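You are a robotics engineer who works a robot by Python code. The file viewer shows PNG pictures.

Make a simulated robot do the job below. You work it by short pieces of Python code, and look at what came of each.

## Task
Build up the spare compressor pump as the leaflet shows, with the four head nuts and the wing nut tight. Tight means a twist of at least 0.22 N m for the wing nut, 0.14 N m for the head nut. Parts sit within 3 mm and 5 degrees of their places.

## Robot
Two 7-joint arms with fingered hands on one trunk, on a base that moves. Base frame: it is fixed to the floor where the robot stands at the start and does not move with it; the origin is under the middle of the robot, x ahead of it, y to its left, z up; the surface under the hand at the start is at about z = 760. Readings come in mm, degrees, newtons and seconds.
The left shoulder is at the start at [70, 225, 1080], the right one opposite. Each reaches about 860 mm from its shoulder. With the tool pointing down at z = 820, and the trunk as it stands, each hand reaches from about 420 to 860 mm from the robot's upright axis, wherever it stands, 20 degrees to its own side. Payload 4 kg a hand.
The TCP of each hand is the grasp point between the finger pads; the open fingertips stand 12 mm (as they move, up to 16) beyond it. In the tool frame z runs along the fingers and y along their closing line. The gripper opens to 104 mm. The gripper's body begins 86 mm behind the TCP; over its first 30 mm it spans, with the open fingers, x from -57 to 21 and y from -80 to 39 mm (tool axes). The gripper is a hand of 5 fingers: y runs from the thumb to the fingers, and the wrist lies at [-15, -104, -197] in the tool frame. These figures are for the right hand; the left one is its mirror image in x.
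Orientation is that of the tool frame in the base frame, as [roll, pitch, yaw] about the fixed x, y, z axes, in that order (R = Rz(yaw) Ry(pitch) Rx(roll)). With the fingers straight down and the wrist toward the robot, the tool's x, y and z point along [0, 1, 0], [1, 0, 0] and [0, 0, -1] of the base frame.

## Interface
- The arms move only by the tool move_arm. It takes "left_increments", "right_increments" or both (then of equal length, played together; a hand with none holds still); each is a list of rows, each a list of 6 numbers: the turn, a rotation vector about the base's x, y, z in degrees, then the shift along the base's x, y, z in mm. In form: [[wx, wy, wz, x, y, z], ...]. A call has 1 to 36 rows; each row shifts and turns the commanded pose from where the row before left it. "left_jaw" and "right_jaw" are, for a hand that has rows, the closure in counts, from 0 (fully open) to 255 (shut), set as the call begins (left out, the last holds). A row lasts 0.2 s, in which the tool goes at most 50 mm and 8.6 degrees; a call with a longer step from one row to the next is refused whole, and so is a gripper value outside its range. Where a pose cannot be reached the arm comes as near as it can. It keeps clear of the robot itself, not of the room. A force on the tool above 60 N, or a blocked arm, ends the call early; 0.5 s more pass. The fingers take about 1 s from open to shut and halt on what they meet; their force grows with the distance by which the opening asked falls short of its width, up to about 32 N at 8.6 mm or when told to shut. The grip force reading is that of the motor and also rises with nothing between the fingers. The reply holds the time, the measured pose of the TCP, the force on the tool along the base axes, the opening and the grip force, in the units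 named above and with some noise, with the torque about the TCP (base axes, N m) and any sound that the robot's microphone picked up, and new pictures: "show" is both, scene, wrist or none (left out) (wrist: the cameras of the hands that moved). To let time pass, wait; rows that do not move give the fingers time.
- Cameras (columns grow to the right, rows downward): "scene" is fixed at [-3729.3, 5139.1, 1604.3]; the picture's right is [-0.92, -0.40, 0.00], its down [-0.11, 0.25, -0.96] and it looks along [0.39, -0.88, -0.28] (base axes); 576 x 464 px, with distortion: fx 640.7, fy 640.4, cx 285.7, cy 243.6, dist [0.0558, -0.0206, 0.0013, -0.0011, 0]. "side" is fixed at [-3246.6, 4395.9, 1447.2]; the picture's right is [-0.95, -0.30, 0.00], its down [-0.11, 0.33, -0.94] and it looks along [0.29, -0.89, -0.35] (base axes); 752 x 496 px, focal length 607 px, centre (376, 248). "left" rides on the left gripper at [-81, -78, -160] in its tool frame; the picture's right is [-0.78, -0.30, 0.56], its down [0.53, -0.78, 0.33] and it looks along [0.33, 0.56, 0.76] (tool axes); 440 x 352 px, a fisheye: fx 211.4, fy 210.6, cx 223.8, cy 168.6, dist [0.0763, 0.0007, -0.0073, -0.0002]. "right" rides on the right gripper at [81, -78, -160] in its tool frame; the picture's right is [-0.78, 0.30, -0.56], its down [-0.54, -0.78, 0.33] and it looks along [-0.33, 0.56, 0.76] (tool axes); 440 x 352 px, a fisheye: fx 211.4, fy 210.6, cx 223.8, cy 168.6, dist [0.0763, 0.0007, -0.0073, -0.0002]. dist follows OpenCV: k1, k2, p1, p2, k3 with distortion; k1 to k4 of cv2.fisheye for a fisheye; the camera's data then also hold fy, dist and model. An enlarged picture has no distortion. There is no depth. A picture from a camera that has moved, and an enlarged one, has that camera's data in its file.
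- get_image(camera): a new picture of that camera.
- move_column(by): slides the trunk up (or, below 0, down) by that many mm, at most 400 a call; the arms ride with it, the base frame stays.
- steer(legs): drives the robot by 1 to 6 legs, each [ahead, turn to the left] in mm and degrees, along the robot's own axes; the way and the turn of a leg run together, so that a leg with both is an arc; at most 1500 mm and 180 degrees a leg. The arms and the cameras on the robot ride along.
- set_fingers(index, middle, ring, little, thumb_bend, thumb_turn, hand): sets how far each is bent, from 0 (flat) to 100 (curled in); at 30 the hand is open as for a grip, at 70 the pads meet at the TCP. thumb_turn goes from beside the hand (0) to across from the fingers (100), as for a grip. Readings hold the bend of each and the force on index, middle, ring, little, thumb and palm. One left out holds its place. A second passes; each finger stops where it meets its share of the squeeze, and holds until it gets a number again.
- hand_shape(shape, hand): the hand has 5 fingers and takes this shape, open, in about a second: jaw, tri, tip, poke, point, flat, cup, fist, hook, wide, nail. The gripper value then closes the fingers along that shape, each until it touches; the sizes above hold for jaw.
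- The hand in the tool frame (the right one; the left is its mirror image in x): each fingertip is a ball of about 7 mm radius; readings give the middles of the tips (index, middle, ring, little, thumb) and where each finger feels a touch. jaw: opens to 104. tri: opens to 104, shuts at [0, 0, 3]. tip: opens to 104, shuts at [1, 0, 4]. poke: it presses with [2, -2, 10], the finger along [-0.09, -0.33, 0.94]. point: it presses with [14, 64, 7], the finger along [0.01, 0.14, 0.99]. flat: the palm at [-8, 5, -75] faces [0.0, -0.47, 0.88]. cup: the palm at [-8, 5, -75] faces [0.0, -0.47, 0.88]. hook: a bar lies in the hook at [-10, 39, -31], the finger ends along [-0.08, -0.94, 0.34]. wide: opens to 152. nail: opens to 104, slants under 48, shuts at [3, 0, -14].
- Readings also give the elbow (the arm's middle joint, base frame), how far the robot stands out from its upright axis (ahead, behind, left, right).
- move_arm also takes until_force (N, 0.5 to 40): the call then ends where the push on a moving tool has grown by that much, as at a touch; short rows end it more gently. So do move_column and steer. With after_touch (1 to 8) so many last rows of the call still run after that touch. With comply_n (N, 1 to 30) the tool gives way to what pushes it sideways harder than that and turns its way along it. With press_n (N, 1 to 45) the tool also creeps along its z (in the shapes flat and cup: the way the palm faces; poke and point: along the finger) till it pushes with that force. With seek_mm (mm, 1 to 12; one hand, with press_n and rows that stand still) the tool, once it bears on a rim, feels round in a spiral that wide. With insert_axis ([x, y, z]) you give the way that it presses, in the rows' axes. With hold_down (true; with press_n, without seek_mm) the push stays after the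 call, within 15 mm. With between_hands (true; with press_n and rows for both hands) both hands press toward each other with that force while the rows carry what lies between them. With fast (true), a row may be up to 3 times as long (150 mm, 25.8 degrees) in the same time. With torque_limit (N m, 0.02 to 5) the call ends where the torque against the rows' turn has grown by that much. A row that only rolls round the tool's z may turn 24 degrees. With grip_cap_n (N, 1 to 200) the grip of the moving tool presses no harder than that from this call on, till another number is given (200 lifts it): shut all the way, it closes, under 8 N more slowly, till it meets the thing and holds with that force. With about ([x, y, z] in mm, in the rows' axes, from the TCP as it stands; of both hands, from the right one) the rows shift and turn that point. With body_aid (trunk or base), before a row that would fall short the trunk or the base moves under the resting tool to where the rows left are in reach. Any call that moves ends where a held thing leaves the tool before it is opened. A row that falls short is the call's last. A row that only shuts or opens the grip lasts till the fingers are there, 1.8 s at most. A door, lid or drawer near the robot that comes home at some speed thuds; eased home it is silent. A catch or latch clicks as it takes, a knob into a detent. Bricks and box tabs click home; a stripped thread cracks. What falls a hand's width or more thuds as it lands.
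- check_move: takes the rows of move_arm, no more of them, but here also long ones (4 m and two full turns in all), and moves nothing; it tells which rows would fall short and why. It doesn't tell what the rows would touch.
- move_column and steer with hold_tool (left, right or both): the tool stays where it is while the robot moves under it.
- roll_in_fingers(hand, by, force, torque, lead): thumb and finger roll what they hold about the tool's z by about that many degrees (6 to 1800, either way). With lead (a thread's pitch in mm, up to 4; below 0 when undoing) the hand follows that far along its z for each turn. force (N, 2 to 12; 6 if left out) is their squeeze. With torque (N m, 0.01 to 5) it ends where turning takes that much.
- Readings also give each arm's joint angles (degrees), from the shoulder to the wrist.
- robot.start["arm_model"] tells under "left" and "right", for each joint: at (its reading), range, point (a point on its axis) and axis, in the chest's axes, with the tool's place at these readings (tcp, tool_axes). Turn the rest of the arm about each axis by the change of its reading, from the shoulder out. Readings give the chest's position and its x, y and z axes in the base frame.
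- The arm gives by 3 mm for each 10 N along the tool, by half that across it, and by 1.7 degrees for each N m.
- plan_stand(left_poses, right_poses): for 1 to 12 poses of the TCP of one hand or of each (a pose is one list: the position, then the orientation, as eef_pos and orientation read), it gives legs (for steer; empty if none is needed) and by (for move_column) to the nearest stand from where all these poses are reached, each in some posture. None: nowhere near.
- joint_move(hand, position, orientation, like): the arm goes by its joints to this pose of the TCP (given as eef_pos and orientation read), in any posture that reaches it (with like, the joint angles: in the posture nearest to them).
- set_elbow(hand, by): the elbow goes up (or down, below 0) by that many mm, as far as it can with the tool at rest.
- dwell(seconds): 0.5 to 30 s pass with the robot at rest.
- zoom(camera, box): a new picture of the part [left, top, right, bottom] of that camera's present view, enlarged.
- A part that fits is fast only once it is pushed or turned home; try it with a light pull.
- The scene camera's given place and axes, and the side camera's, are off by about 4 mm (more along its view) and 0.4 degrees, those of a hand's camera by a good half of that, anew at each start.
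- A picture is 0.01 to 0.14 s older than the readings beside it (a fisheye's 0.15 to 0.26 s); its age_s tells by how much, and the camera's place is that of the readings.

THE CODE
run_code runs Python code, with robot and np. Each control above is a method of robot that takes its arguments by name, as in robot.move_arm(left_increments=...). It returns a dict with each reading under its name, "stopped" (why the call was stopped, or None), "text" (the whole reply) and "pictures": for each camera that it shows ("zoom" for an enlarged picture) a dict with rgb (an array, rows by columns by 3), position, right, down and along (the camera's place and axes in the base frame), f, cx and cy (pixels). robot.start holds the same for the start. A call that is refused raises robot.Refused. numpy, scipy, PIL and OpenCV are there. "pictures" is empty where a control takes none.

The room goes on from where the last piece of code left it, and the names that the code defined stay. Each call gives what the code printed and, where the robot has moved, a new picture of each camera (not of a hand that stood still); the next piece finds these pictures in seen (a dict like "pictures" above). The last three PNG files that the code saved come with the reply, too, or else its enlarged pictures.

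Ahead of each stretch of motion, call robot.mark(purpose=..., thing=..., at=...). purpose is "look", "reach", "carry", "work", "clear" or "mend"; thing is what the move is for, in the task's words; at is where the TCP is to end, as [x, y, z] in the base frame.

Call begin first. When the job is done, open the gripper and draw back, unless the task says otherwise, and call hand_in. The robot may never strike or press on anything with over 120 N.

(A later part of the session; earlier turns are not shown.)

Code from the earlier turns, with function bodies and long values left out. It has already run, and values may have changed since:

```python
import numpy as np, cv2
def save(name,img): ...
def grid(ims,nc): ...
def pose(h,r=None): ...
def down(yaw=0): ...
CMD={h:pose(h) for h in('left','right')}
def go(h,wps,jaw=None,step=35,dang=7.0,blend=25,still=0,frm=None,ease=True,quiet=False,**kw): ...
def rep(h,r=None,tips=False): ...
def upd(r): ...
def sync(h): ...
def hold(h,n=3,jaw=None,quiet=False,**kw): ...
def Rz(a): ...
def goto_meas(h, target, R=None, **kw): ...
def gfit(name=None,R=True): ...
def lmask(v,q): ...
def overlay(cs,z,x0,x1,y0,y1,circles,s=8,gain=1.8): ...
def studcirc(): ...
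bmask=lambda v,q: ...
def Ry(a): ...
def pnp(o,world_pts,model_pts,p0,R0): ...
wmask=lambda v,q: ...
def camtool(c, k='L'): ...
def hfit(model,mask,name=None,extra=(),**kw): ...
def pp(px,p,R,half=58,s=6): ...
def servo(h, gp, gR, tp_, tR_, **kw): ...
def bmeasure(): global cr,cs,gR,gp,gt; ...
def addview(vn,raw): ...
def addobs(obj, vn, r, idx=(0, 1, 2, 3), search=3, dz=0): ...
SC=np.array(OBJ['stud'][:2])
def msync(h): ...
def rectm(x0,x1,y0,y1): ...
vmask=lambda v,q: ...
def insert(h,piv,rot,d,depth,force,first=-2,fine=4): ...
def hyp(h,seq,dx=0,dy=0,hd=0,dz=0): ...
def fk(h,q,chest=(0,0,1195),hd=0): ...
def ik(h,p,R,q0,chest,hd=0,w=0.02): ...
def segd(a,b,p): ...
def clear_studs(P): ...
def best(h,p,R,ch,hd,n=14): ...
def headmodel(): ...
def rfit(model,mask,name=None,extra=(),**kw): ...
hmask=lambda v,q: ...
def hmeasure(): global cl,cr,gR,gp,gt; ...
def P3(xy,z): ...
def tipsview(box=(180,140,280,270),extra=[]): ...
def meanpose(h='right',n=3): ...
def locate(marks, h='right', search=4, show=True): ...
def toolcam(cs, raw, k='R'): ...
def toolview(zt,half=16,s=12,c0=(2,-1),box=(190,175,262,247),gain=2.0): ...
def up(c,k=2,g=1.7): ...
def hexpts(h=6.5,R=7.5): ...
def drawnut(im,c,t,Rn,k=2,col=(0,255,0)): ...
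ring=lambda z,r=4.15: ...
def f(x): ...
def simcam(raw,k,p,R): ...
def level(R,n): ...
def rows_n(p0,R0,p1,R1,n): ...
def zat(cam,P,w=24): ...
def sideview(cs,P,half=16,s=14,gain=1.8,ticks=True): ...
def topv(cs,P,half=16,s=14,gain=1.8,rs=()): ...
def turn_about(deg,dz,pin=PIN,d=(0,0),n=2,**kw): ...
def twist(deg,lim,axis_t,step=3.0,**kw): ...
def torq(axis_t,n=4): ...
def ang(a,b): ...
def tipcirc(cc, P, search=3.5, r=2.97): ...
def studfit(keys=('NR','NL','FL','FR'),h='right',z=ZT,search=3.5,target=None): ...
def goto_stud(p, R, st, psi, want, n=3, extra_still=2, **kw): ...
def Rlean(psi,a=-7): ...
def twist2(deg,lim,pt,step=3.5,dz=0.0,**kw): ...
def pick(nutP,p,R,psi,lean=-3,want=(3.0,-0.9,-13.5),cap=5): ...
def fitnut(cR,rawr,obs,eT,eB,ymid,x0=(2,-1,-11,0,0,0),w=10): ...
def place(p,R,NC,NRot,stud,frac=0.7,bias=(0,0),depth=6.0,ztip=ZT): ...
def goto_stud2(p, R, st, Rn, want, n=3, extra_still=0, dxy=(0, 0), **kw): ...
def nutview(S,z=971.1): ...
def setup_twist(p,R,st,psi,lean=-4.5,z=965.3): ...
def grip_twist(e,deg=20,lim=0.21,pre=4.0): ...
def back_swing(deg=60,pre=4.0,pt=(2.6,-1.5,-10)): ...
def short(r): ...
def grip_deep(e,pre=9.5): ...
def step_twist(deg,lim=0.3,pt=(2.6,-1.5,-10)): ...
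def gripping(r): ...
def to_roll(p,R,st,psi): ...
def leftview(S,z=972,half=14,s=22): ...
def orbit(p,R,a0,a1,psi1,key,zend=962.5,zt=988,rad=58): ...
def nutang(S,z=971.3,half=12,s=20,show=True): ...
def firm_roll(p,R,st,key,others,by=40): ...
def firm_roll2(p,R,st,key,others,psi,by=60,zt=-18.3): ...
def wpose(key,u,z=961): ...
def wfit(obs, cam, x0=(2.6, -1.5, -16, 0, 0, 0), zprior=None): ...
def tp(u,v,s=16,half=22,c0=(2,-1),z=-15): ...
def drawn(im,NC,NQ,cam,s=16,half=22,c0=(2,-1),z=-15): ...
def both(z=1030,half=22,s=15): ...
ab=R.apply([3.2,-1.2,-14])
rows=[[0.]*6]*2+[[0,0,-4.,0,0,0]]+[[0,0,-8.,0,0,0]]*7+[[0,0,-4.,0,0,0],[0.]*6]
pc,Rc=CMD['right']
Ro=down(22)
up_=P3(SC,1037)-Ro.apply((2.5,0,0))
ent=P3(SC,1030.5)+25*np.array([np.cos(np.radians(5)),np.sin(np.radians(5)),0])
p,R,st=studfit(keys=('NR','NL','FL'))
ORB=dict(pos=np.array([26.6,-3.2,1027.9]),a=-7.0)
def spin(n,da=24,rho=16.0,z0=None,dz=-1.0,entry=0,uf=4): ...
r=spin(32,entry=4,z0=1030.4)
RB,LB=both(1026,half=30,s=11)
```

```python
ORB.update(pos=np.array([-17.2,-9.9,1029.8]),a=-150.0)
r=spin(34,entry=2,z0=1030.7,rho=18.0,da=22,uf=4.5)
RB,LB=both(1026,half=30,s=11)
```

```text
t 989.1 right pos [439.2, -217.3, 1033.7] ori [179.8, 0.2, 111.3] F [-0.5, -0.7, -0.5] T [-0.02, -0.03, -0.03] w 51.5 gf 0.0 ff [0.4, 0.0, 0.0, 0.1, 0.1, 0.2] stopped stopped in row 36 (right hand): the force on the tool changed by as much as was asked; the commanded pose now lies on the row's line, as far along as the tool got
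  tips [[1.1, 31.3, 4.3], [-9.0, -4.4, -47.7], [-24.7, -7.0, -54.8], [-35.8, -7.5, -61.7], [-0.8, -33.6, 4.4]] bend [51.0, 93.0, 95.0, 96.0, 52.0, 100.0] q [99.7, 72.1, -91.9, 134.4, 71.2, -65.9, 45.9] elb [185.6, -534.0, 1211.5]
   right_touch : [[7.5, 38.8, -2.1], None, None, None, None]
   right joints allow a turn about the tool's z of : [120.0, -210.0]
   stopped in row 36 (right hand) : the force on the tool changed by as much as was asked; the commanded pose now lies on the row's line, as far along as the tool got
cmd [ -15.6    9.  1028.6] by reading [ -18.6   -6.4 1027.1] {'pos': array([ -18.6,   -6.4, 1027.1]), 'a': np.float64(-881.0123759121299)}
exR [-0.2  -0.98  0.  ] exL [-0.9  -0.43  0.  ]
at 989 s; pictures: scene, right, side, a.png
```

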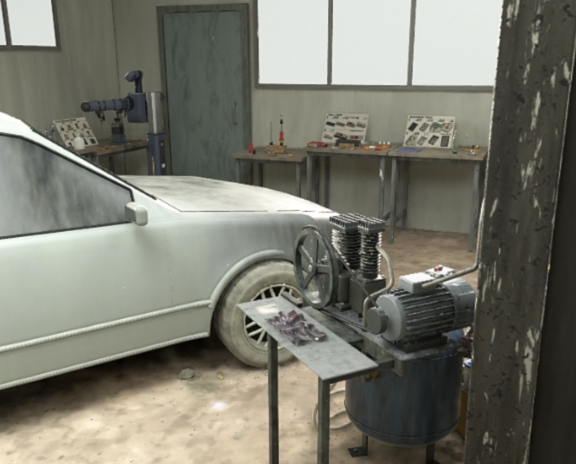

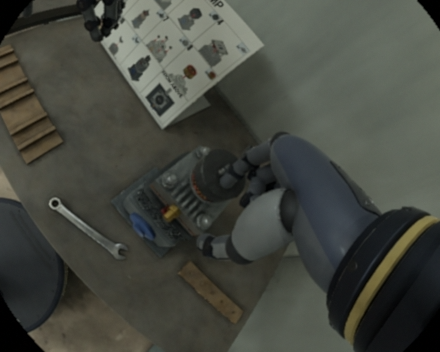

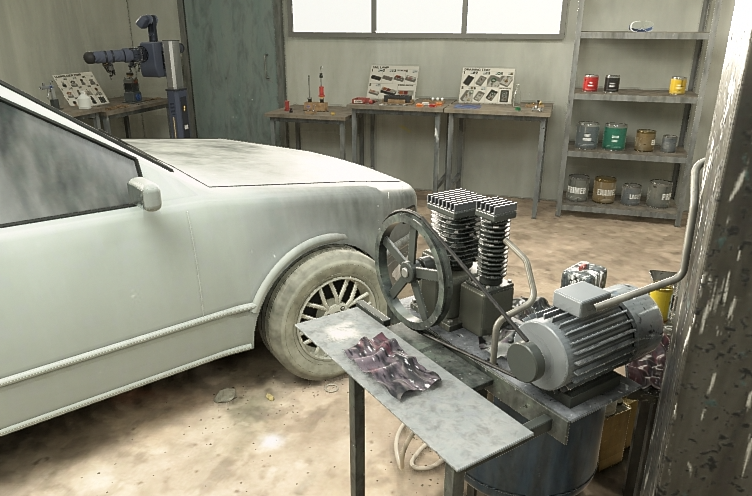

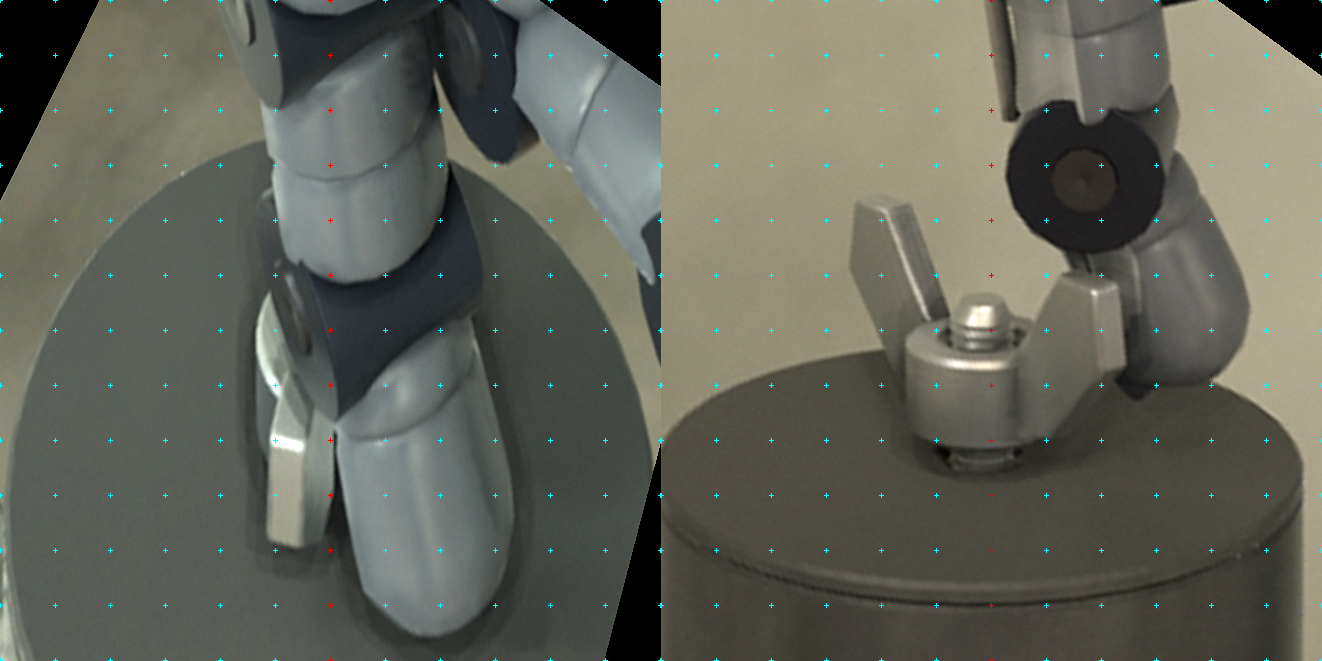

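```python
ORB.update(pos=np.array([-16.8,-6.5,1027.5]),a=-159.0)
r=spin(34,entry=2,z0=1031.3,rho=17.3,da=22,dz=-0.7,uf=5)
RB,LB=both(1026,half=30,s=11)
```

```text
t 990.4 right pos [441.7, -209.3, 1035.9] ori [-179.9, 0.5, 110.8] F [0.3, -0.3, -0.5] T [-0.02, 0.02, -0.01] w 53.9 gf 0.1 ff [0.1, 0.0, 0.1, 0.0, 0.0, 0.0] stopped stopped in row 4 (right hand): the force on the tool changed by as much as was asked; the commanded pose now lies on the row's line, as far along as the tool got
  tips [[0.4, 34.2, 4.0], [-9.0, -4.4, -47.7], [-24.7, -7.0, -54.8], [-35.8, -7.5, -61.7], [-0.8, -33.6, 4.4]] bend [49.0, 93.0, 95.0, 96.0, 52.0, 100.0] q [99.7, 70.2, -91.3, 134.3, 70.8, -67.3, 48.1] elb [193.3, -528.6, 1216.0]
   right joints allow a turn about the tool's z of : [120.0, -210.0]
   stopped in row 4 (right hand) : the force on the tool changed by as much as was asked; the commanded pose now lies on the row's line, as far along as the tool got
cmd [ -13.4   10.9 1029.8] by reading [ -14.3    1.5 1029.7] {'pos': array([ -14.3,    1.5, 1029.7]), 'a': np.float64(-185.9881483757755)}
exR [-0.26 -0.97  0.  ] exL [-0.9  -0.43  0.  ]
at 990 s; pictures: scene, right, side, a.png
```

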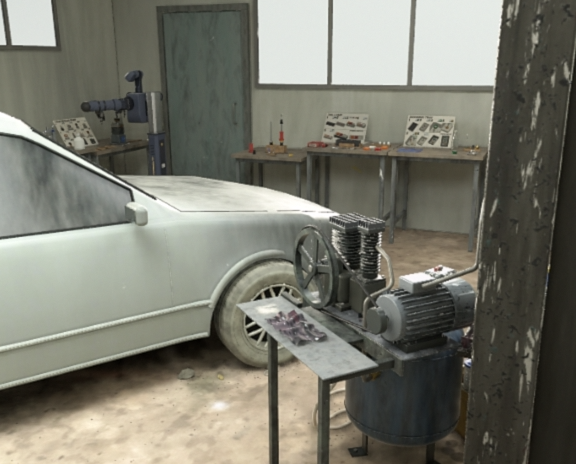

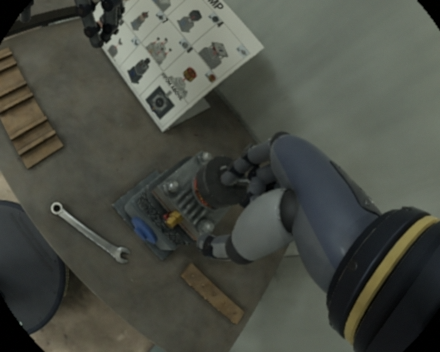

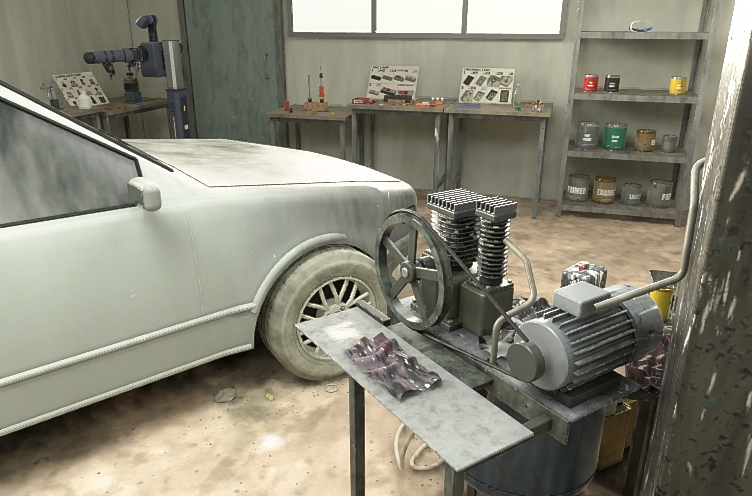

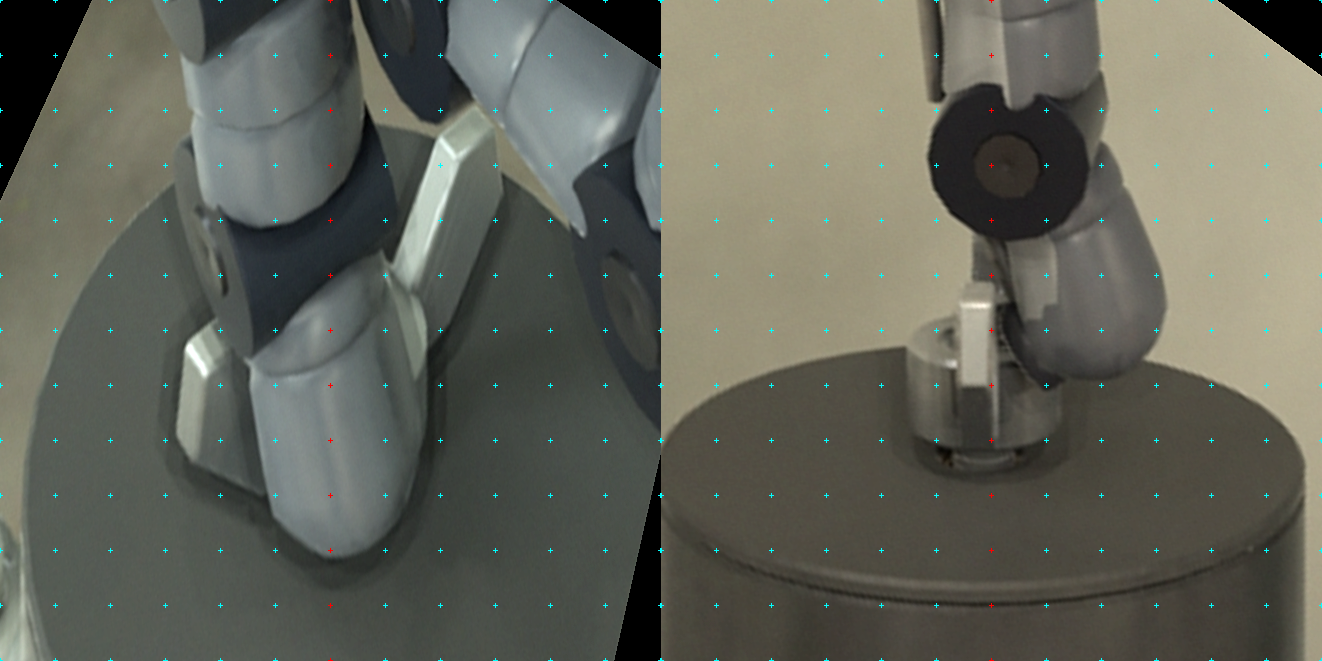

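```python
ORB.update(pos=np.array([-11.7,3.3,1030.3]),a=-196.0)
def spin(n,da=22,rho=17.5,z0=None,dz=-0.8,entry=0,uf=7,ea=5):
    P=[ORB['pos'].copy()];a=ORB['a'];r0=np.hypot(*P[0][:2]);z=P[0][2];A=[a]
    for i in range(entry):
        u=(i+1)/entry;a-=ea*(i+1);rr=r0+(rho-r0)*np.sin(u*np.pi/2);P.append(np.array([rr*np.cos(np.radians(a)),rr*np.sin(np.radians(a)),P[0][2]+(z0-P[0][2])*u]));A.append(a);z=z0
    for i in range(n):
        a-=da;z+=dz*da/360;P.append(np.array([rho*np.cos(np.radians(a)),rho*np.sin(np.radians(a)),z]));A.append(a)
    rows=[[0.,0.,0.]+[float(x) for x in P[i+1]-P[i]] for i in range(len(P)-1)]
    p0,_=pose('right');r=upd(robot.move_arm(right_increments=rows,until_force=uf));rep('right',r,tips=True);p1,_=pose('right')
    if r['stopped']:
        import re
        k=int(re.search(r'row (\d+)',r['stopped']).group(1));q=ORB['pos']+(p1-p0);aa=np.degrees(np.arctan2(q[1],q[0]));aa+=360*round((A[k]-aa)/360)
        ORB.update(pos=q,a=aa)
    else: ORB.update(pos=P[-1],a=a)
    print('cmd',P[-1].round(1),'by reading',(P[0]+p1-p0).round(1),ORB);sync('right');return r
r=spin(26,entry=2,z0=1031.0,rho=17.5,uf=7.5)
RB,LB=both(1026,half=30,s=11)
```

```text
t 998.3 right pos [462.9, -228.1, 1037.6] ori [-179.9, 0.4, 110.9] F [0.1, -0.8, 0.1] T [0.0, 0.01, 0.01] w 53.5 gf 0.0 ff [0.0, 0.0, 0.1, 0.1, 0.0, 0.0] stopped None
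  tips [[-0.2, 32.3, 3.8], [-9.0, -4.4, -47.7], [-24.7, -7.0, -54.8], [-35.8, -7.5, -61.7], [-0.8, -33.6, 4.4]] bend [49.0, 93.0, 95.0, 96.0, 52.0, 100.0] q [97.5, 71.2, -89.8, 129.5, 72.3, -65.4, 41.9] elb [191.2, -532.6, 1209.9]
   right joints allow a turn about the tool's z of : [130.0, -210.0]
cmd [   7.9  -15.6 1029.7] by reading [   9.5  -15.5 1032. ] {'pos': array([   7.94483375,  -15.59261417, 1029.72888889]), 'a': -783.0}
exR [-0.16 -0.99  0.  ] exL [-0.9  -0.43  0.  ]
at 998 s; pictures: scene, right, side, a.png
```

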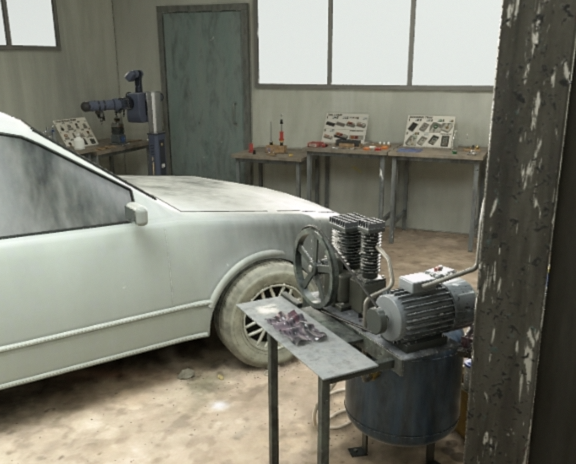

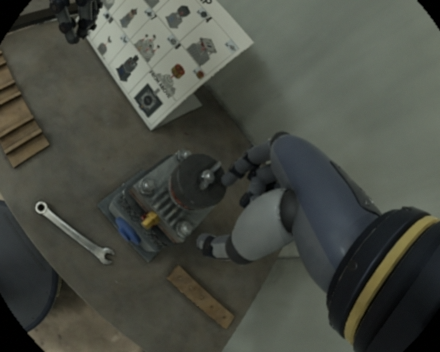

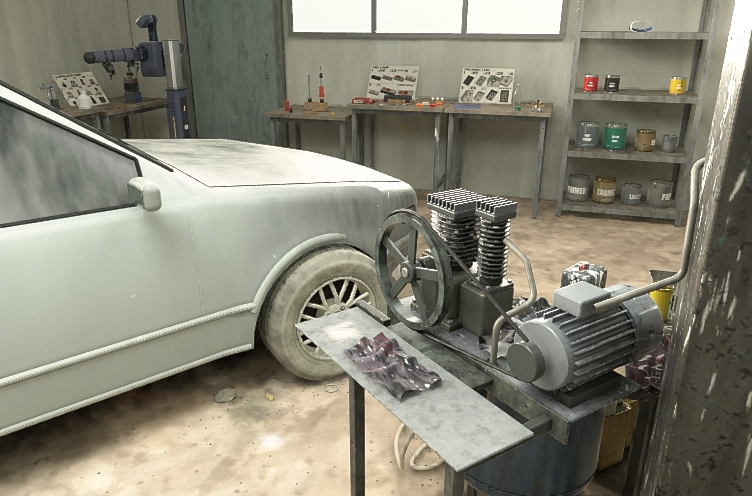

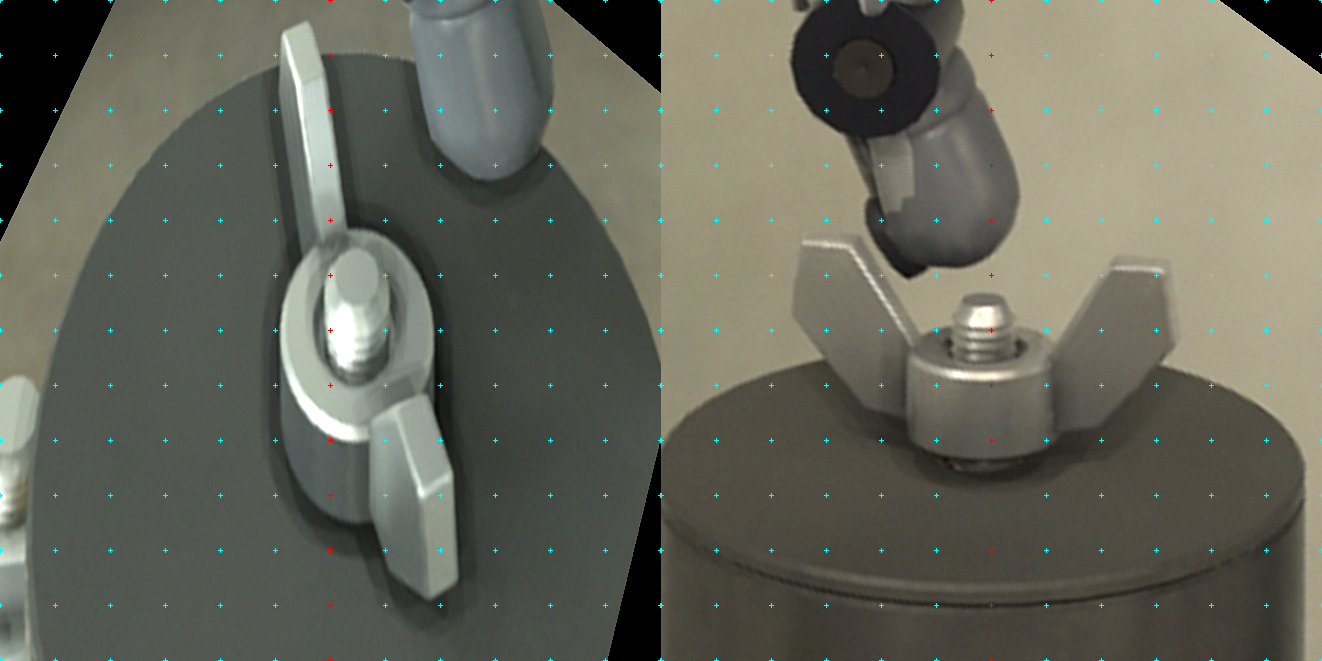

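```python
ORB=dict(pos=np.array([10.7,-13.1,1032.1]),a=-51.0,hub=1023.8)
def spin(n,da=22,rho=16.5,uf=7.5,skip=70):
    P=[ORB['pos'].copy()];a=ORB['a'];A=[a];r0=np.hypot(*P[0][:2]);hub=ORB['hub'];H=[hub]
    for i in range(n):
        a-=da*(0.6 if i==0 else 1);w=min(1,(i+1)/3);rr=r0+(rho-r0)*w
        if (i+1)*da>skip: hub-=1.05*da/360
        z=hub+4.0-1.8*np.cos(np.radians(a-30));z=P[0][2]+(z-P[0][2])*w
        P.append(np.array([rr*np.cos(np.radians(a)),rr*np.sin(np.radians(a)),z]));A.append(a);H.append(hub)
    rows=[[0.,0.,0.]+[float(x) for x in P[i+1]-P[i]] for i in range(len(P)-1)]
    p0,_=pose('right');r=upd(robot.move_arm(right_increments=rows,until_force=uf));rep('right',r,tips=True);p1,_=pose('right')
    if r['stopped']:
        import re
        k=int(re.search(r'row (\d+)',r['stopped']).group(1));q=ORB['pos']+(p1-p0);aa=np.degrees(np.arctan2(q[1],q[0]));aa+=360*round((A[k]-aa)/360)
        ORB.update(pos=q,a=aa,hub=H[k])
    else: ORB.update(pos=P[-1],a=a,hub=hub)
    print('cmd',P[-1].round(1),'by reading',(P[0]+p1-p0).round(1),ORB);sync('right');return r
r=spin(35)
RB,LB=both(1024,half=30,s=11)
```

```text
t 1007.5 right pos [451.6, -233.9, 1031.2] ori [-179.9, 0.6, 110.5] F [2.4, -2.0, -0.3] T [-0.02, 0.01, -0.09] w 54.9 gf 0.1 ff [3.5, 0.0, 0.0, 0.1, 0.0, 0.0] stopped None
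  tips [[-1.0, 34.9, 4.0], [-9.0, -4.4, -47.7], [-24.7, -7.0, -54.8], [-35.8, -7.5, -61.7], [-0.8, -33.6, 4.4]] bend [48.0, 93.0, 95.0, 96.0, 52.0, 100.0] q [99.4, 73.3, -91.7, 131.8, 72.4, -65.3, 42.5] elb [179.4, -535.9, 1205.8]
   right_touch : [[2.0, 40.3, 5.1], None, None, None, None]
   right joints allow a turn about the tool's z of : [140.0, -210.0]
cmd [-6.0000e-01 -1.6500e+01  1.0267e+03] by reading [-6.0000e-01 -1.8900e+01  1.0257e+03] {'pos': array([-6.33398850e-01, -1.64878381e+01,  1.02670584e+03]), 'a': -812.2, 'hub': 1021.7466666666667}
exR [-0.12 -0.99  0.  ] exL [-0.9  -0.43  0.  ]
at 1007 s; pictures: scene, right, side, a.png
```

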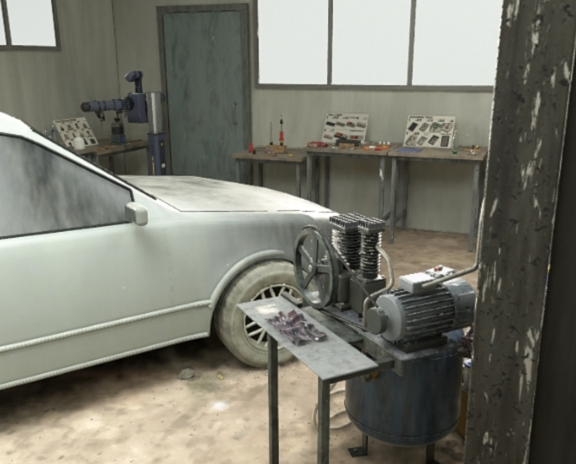

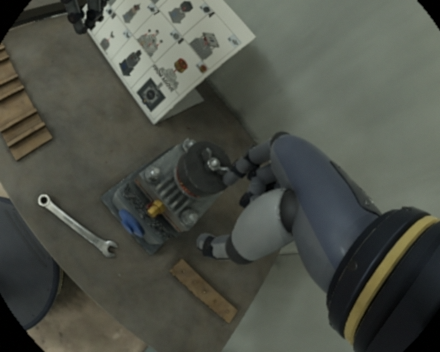

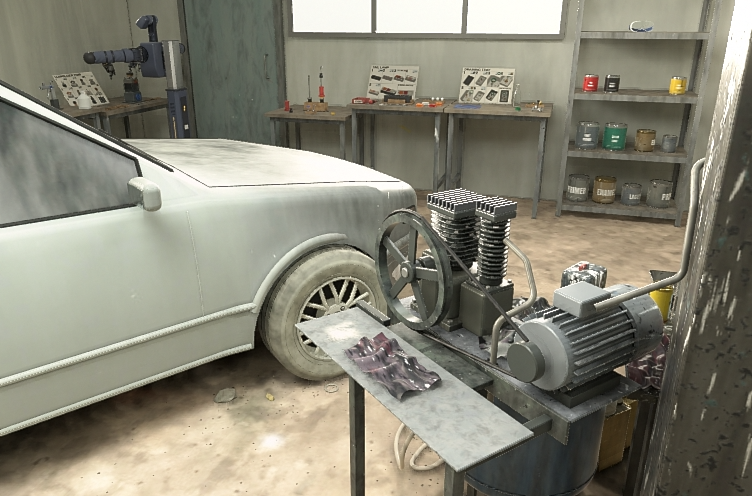

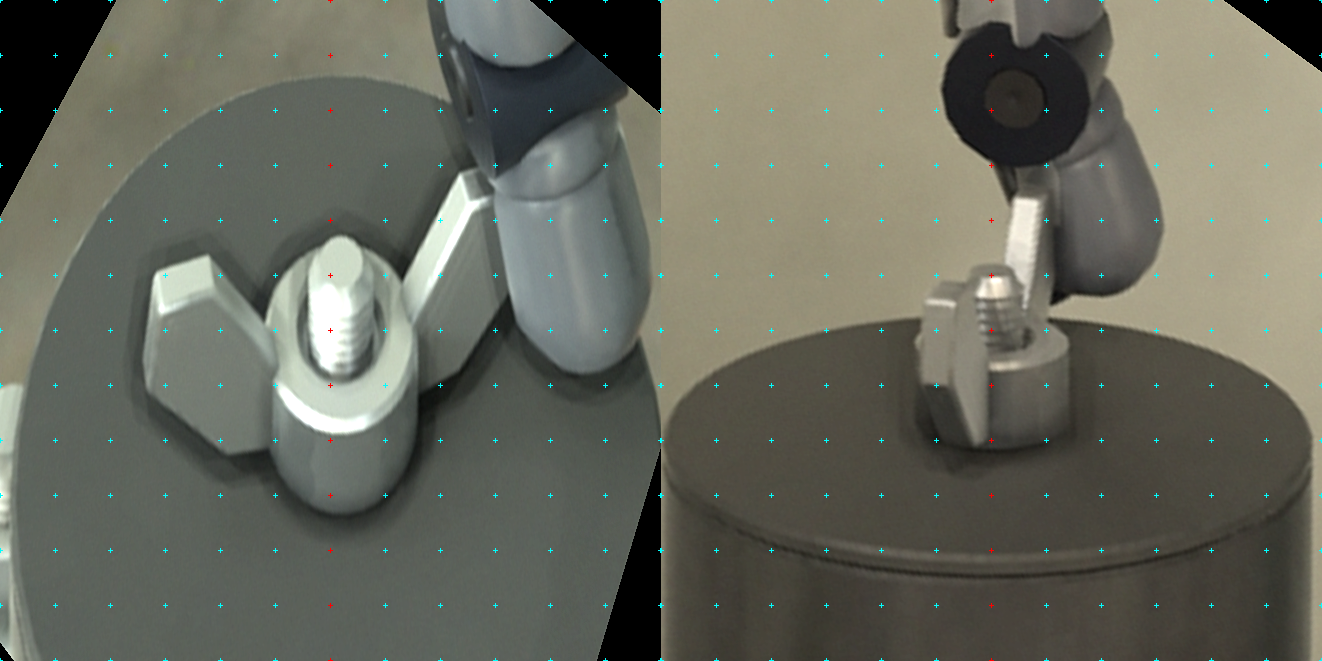

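```python
im0=topv(RB,P3(SC,1031.5),half=24,s=12,gain=1.6)
pc,Rc=CMD['right'];Rt=down(30)
tg=P3(SC,1049)-Rt.apply((-13.7,0,0))
robot.mark(purpose='reach',thing='wing nut',at=[float(tg[0]),float(tg[1]),1030.])
r=go('right',[(pc+[-2,-4,18],Rc),(tg,Rt)],step=14,blend=5,quiet=True)
r=upd(robot.set_fingers(hand='right',ring=66,thumb_bend=66));rep('right',r,tips=True)
p,R,st=studfit(keys=('NR','NL','FL'))
RB,LB=both(1034,half=36,s=9)
save('b.png',grid([im0,topv(RB,P3(SC,1031.5),half=24,s=12,gain=1.6)],2))
```

```text
t 1010.8 right pos [478.5, -186.2, 1050.9] ori [-179.9, 0.0, 120.5] F [0.0, -0.3, -0.2] T [0.01, -0.02, 0.01] w 32.7 gf 0.1 ff [0.0, 0.0, 0.0, 0.0, 0.0, 0.0] stopped None
  tips [[1.3, 33.3, 3.8], [-9.0, -4.4, -47.7], [-25.5, -8.8, -48.9], [-36.3, -7.6, -60.8], [1.7, -15.7, 3.0]] bend [50.0, 93.0, 91.0, 96.0, 64.0, 100.0] q [101.0, 63.7, -91.0, 124.4, 79.1, -63.1, 34.4] elb [229.4, -509.1, 1220.9]
   right_mean force : [-0.02, -0.08, 0.13]
studfit rec [ 478.2 -187.1 1050.3] corr [-0.91  0.76 -0.4  -0.06] res 0.04 [[1.0, -0.9], [1.1, -0.7], [1.2, -0.8]]
exR [-0.36 -0.93  0.  ] exL [-0.9  -0.43  0.  ]
at 1011 s; pictures: scene, right, side, loc.png, a.png, b.png
```

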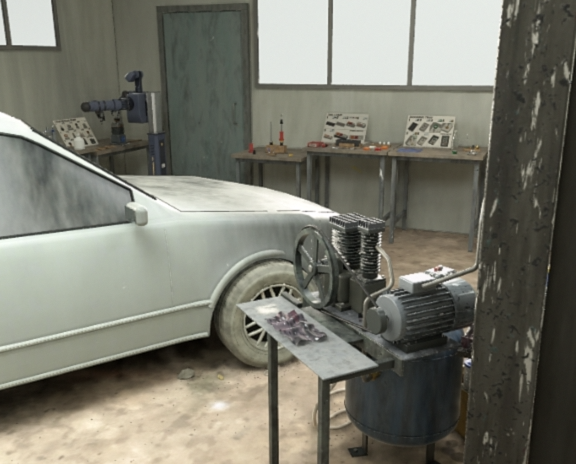

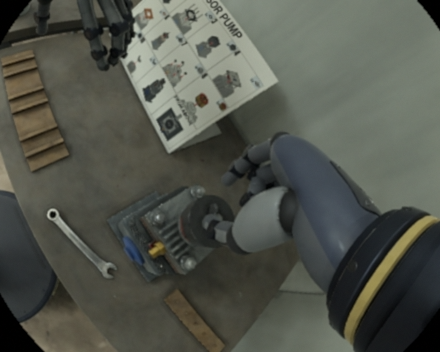

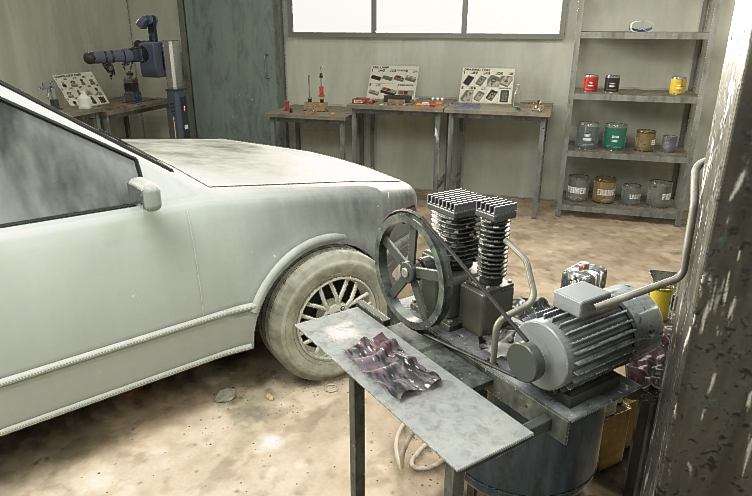

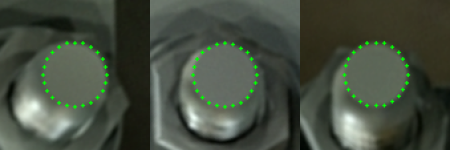

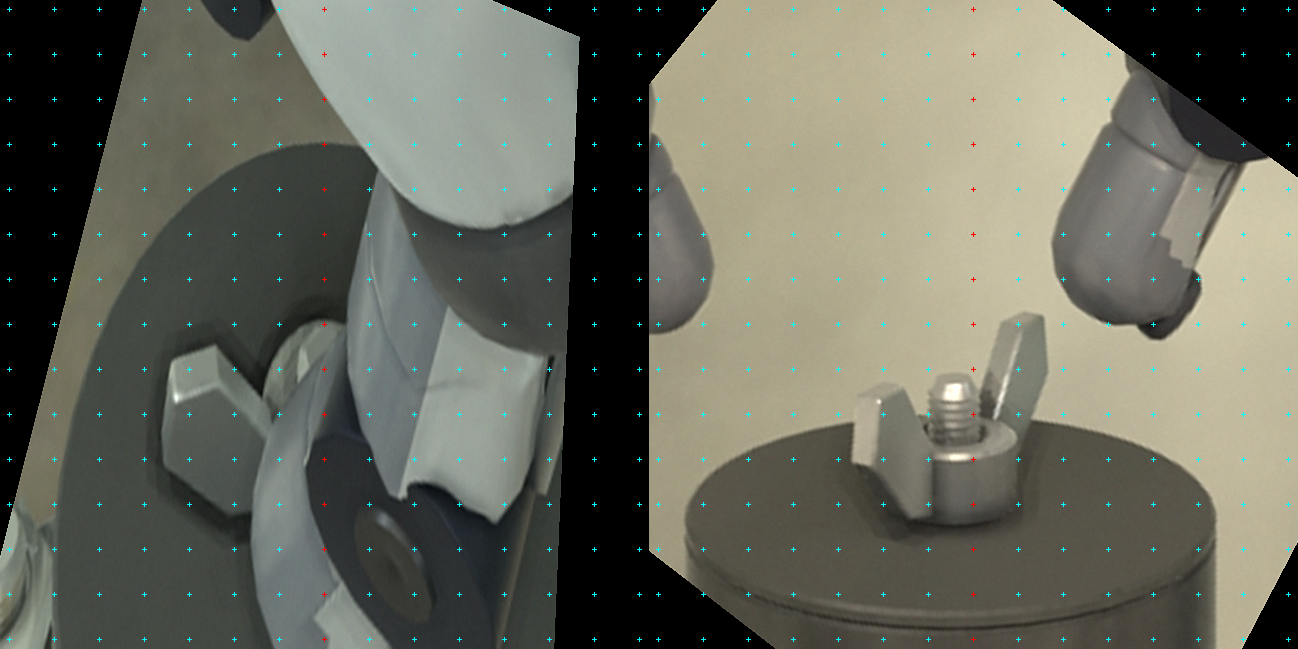

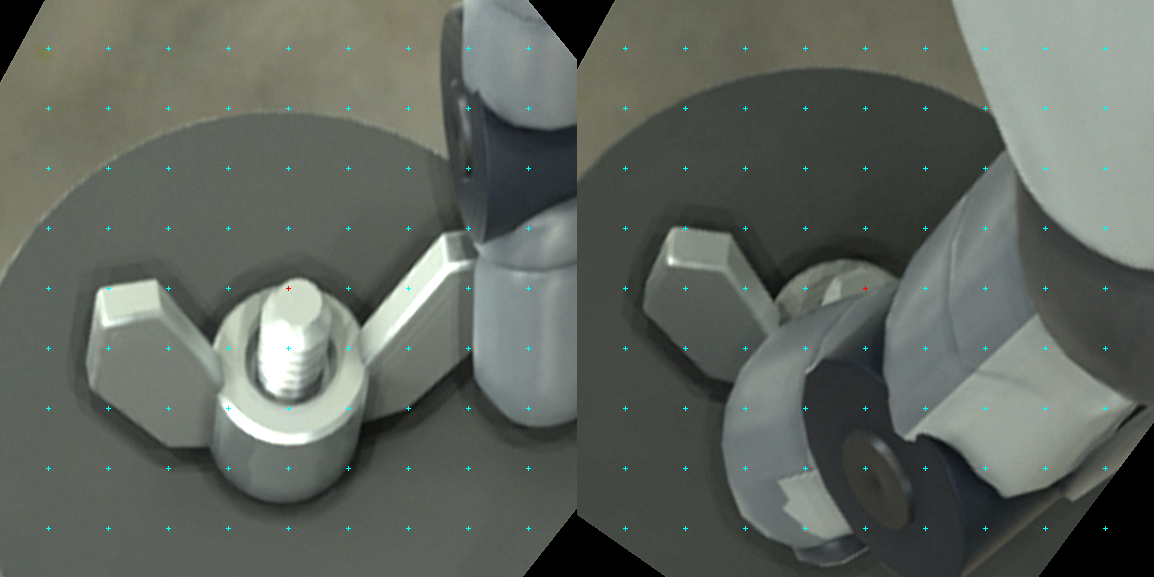

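```python
print(r['text'][:2500])
r2=robot.get_image(camera='right');print(r2['text'][:1800])
```

```text
time: 1010.8
left_eef_pos: [436.9, 74.5, 1005.6]
left_orientation: [169.6, 3.3, 27.7]
left_contact_force: [1.2, -0.6, 0.6]
left_mean force: [-0.11, 0.14, -0.02]
left_torque: [0.03, 0.01, -0.02]
left_grip_width: 108.6
left_grip_force: 0.1
left_shape: wide
left_bend: [28.0, 29.0, 28.0, 29.0, 38.0, 97.0]
left_finger forces: [0.0, 0.0, 0.1, 0.0, 0.0, 0.0]
left_fingertips: [[-6.2, 60.7, 1.9], [11.1, 62.1, 3.0], [29.0, 62.5, -1.2], [42.8, 58.8, -21.4], [-0.3, -61.5, 0.2]]
left_joint angles: [86.0, 56.9, -87.4, 125.7, 84.1, -43.3, 9.4]
left_elbow: [263.3, 487.8, 1174.8]
right_eef_pos: [478.5, -186.2, 1050.9]
right_orientation: [-179.9, 0.0, 120.5]
right_contact_force: [0.0, -0.3, -0.2]
right_mean force: [-0.02, -0.08, 0.13]
right_torque: [0.01, -0.02, 0.01]
right_grip_width: 32.7
right_grip_force: 0.1
right_shape: fingers
right_bend: [50.0, 93.0, 91.0, 96.0, 64.0, 100.0]
right_finger forces: [0.0, 0.0, 0.0, 0.0, 0.0, 0.0]
right_fingertips: [[1.3, 33.3, 3.8], [-9.0, -4.4, -47.7], [-25.5, -8.8, -48.9], [-36.3, -7.6, -60.8], [1.7, -15.7, 3.0]]
right_joint angles: [101.0, 63.7, -91.0, 124.4, 79.1, -63.1, 34.4]
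right_elbow: [229.4, -509.1, 1220.9]
trunk travel left (down, up): [-686.0, 254.0]
robot x, y, heading: [-2.5, 2.1, 0.0]
stands out: [533.0, 270.0, 555.0, 578.0]
chest position: [-1.7, 0.4, 1188.4]
chest axes: [[1.0, -0.0008, -0.0001], [0.0008, 1.0, 0.0], [0.0001, 0.0, 1.0]]
taken
at 1011 s; pictures: none, as the robot has not moved
```

```python
r=upd(robot.set_fingers(hand='right',ring=66));rep('right',r,tips=True)
cl_,rawl=zat('left',P3(SC,1075),70);save('a.png',(cl_['rgb']*1.6).clip(0,255))
```

```text
t 1012.1 right pos [478.5, -186.2, 1050.9] ori [-179.9, 0.0, 120.5] F [-0.4, 0.5, -0.1] T [0.01, 0.02, -0.02] w 30.8 gf 0.0 ff [0.0, 0.1, 0.0, 0.1, 0.0, 0.0] stopped None
  tips [[1.3, 33.3, 3.8], [-9.0, -4.4, -47.7], [-25.6, -5.0, -41.0], [-35.8, -8.0, -60.6], [1.8, -12.2, 3.3]] bend [50.0, 93.0, 87.0, 96.0, 65.0, 100.0] q [101.0, 63.7, -91.0, 124.4, 79.1, -63.1, 34.4] elb [229.4, -509.1, 1220.9]
   right_mean force : [-0.01, -0.18, -0.19]
at 1012 s; pictures: scene, side, a.png
```

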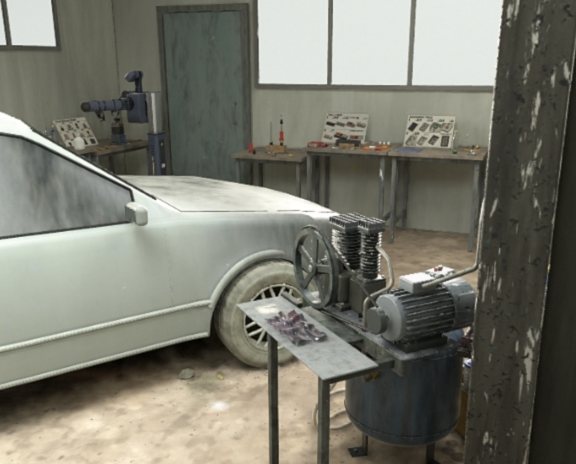

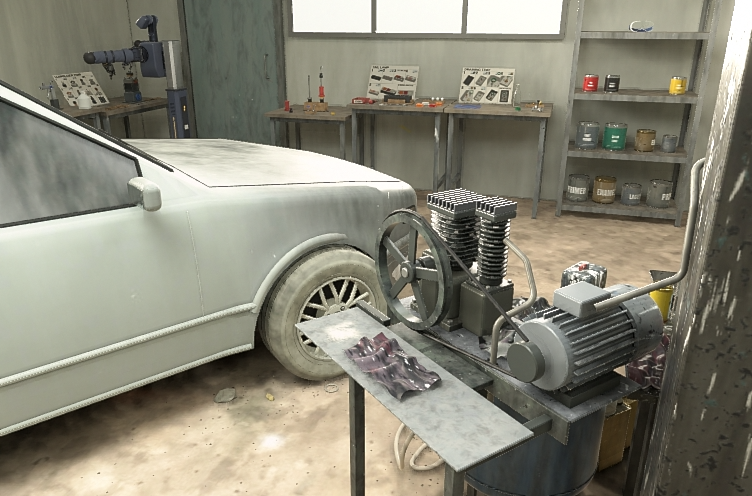

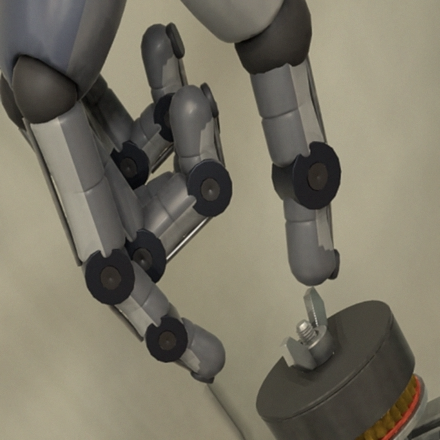

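```python
r=upd(robot.hand_shape(shape='jaw',hand='right'));rep('right',r,tips=True)
r=upd(robot.set_fingers(hand='right',ring=66,thumb_bend=66));rep('right',r,tips=True)
cl_,rawl=zat('left',P3(SC,1060),70);save('a.png',(cl_['rgb']*1.6).clip(0,255))
```

```text
t 1013.0 right pos [478.5, -186.2, 1050.9] ori [-179.9, -0.1, 120.5] F [0.2, 0.5, -0.3] T [0.03, 0.0, 0.0] w 92.2 gf 0.1 ff [0.1, 0.0, 0.0, 0.1, 0.0, 0.0] stopped None
  tips [[5.5, 56.7, 3.3], [-11.0, 51.3, 4.4], [-27.1, 52.0, 0.4], [-43.1, 46.3, -14.2], [-0.2, -57.4, 2.2]] bend [33.0, 36.0, 35.0, 43.0, 34.0, 100.0] q [101.0, 63.7, -91.0, 124.4, 79.1, -63.1, 34.4] elb [229.4, -509.1, 1220.9]
t 1014.5 right pos [478.5, -186.2, 1050.9] ori [-179.9, 0.0, 120.5] F [0.0, -0.1, -0.4] T [-0.01, 0.04, -0.01] w 76.6 gf 0.0 ff [0.1, 0.0, 0.0, 0.0, 0.0, 0.1] stopped None
  tips [[6.2, 58.3, 2.3], [-11.2, 59.5, 3.3], [-30.8, 46.6, 3.3], [-43.3, 53.5, -16.5], [4.0, -33.6, 6.0]] bend [30.0, 30.0, 39.0, 33.0, 36.0, 97.0] q [101.0, 63.7, -91.0, 124.4, 79.1, -63.1, 34.4] elb [229.4, -509.1, 1220.9]
   right_mean force : [0.06, 0.03, -0.17]
at 1015 s; pictures: scene, right, side, a.png
```

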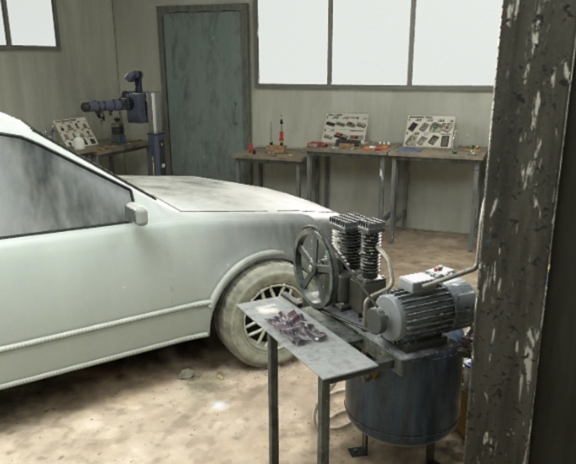

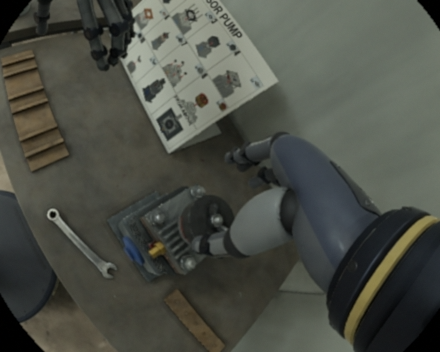

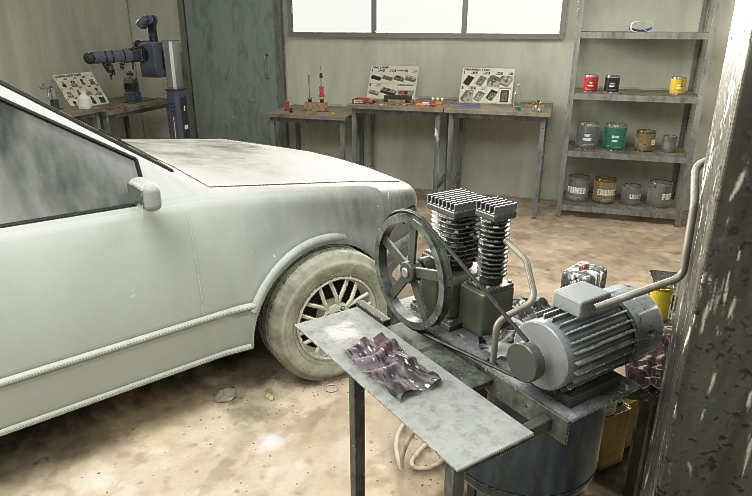

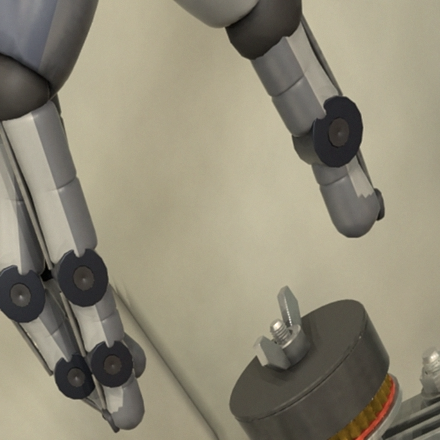

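```python
Rt=down(16);tg=P3(SC,1047)-Rt.apply((-13.3,0,0))+np.array([0.6,-0.6,0])
r=go('right',[(tg,Rt)],step=10,dang=5,grip_cap_n=16,still=1);rep('right',r,tips=True)
if r['right_bend'][2]<63 or r['right_bend'][4]<62:
    r=upd(robot.set_fingers(hand='right',ring=66,thumb_bend=66));rep('right',r,tips=True)
p,R,st=studfit(keys=('NR','NL','FL'))
RB,LB=both(1034,half=36,s=9)
```

```text
t 1016.0 right pos [481.4, -186.7, 1046.8] ori [-179.9, -0.2, 106.6] F [-0.8, 0.3, -0.6] T [0.02, -0.01, 0.02] w 57.0 gf 0.1 ff [0.0, 0.0, 0.0, 0.0, 0.1, 0.0] stopped None
   right joints allow a turn about the tool's z of : [140.0, -210.0]
t 1016.0 right pos [481.4, -186.7, 1046.8] ori [-179.9, -0.2, 106.6] F [-0.8, 0.3, -0.6] T [0.02, -0.01, 0.02] w 57.0 gf 0.1 ff [0.0, 0.0, 0.0, 0.0, 0.1, 0.0] stopped None
  tips [[6.2, 58.3, 2.3], [-11.2, 59.5, 3.3], [-27.1, 12.2, 0.3], [-42.7, 55.1, -18.4], [5.8, -13.7, 4.4]] bend [30.0, 30.0, 66.0, 32.0, 67.0, 98.0] q [101.0, 61.3, -91.3, 126.8, 70.3, -69.9, 53.7] elb [243.4, -507.1, 1222.9]
   right joints allow a turn about the tool's z of : [140.0, -210.0]
studfit rec [ 481.6 -188.1 1046.6] corr [-1.02  1.67 -0.42 -0.09] res 0.04 [[1.1, -1.8], [1.2, -1.7], [1.3, -1.8]]
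exR [-0.56 -0.83  0.  ] exL [-0.9  -0.43  0.  ]
at 1016 s; pictures: scene, right, side, loc.png, a.png
```

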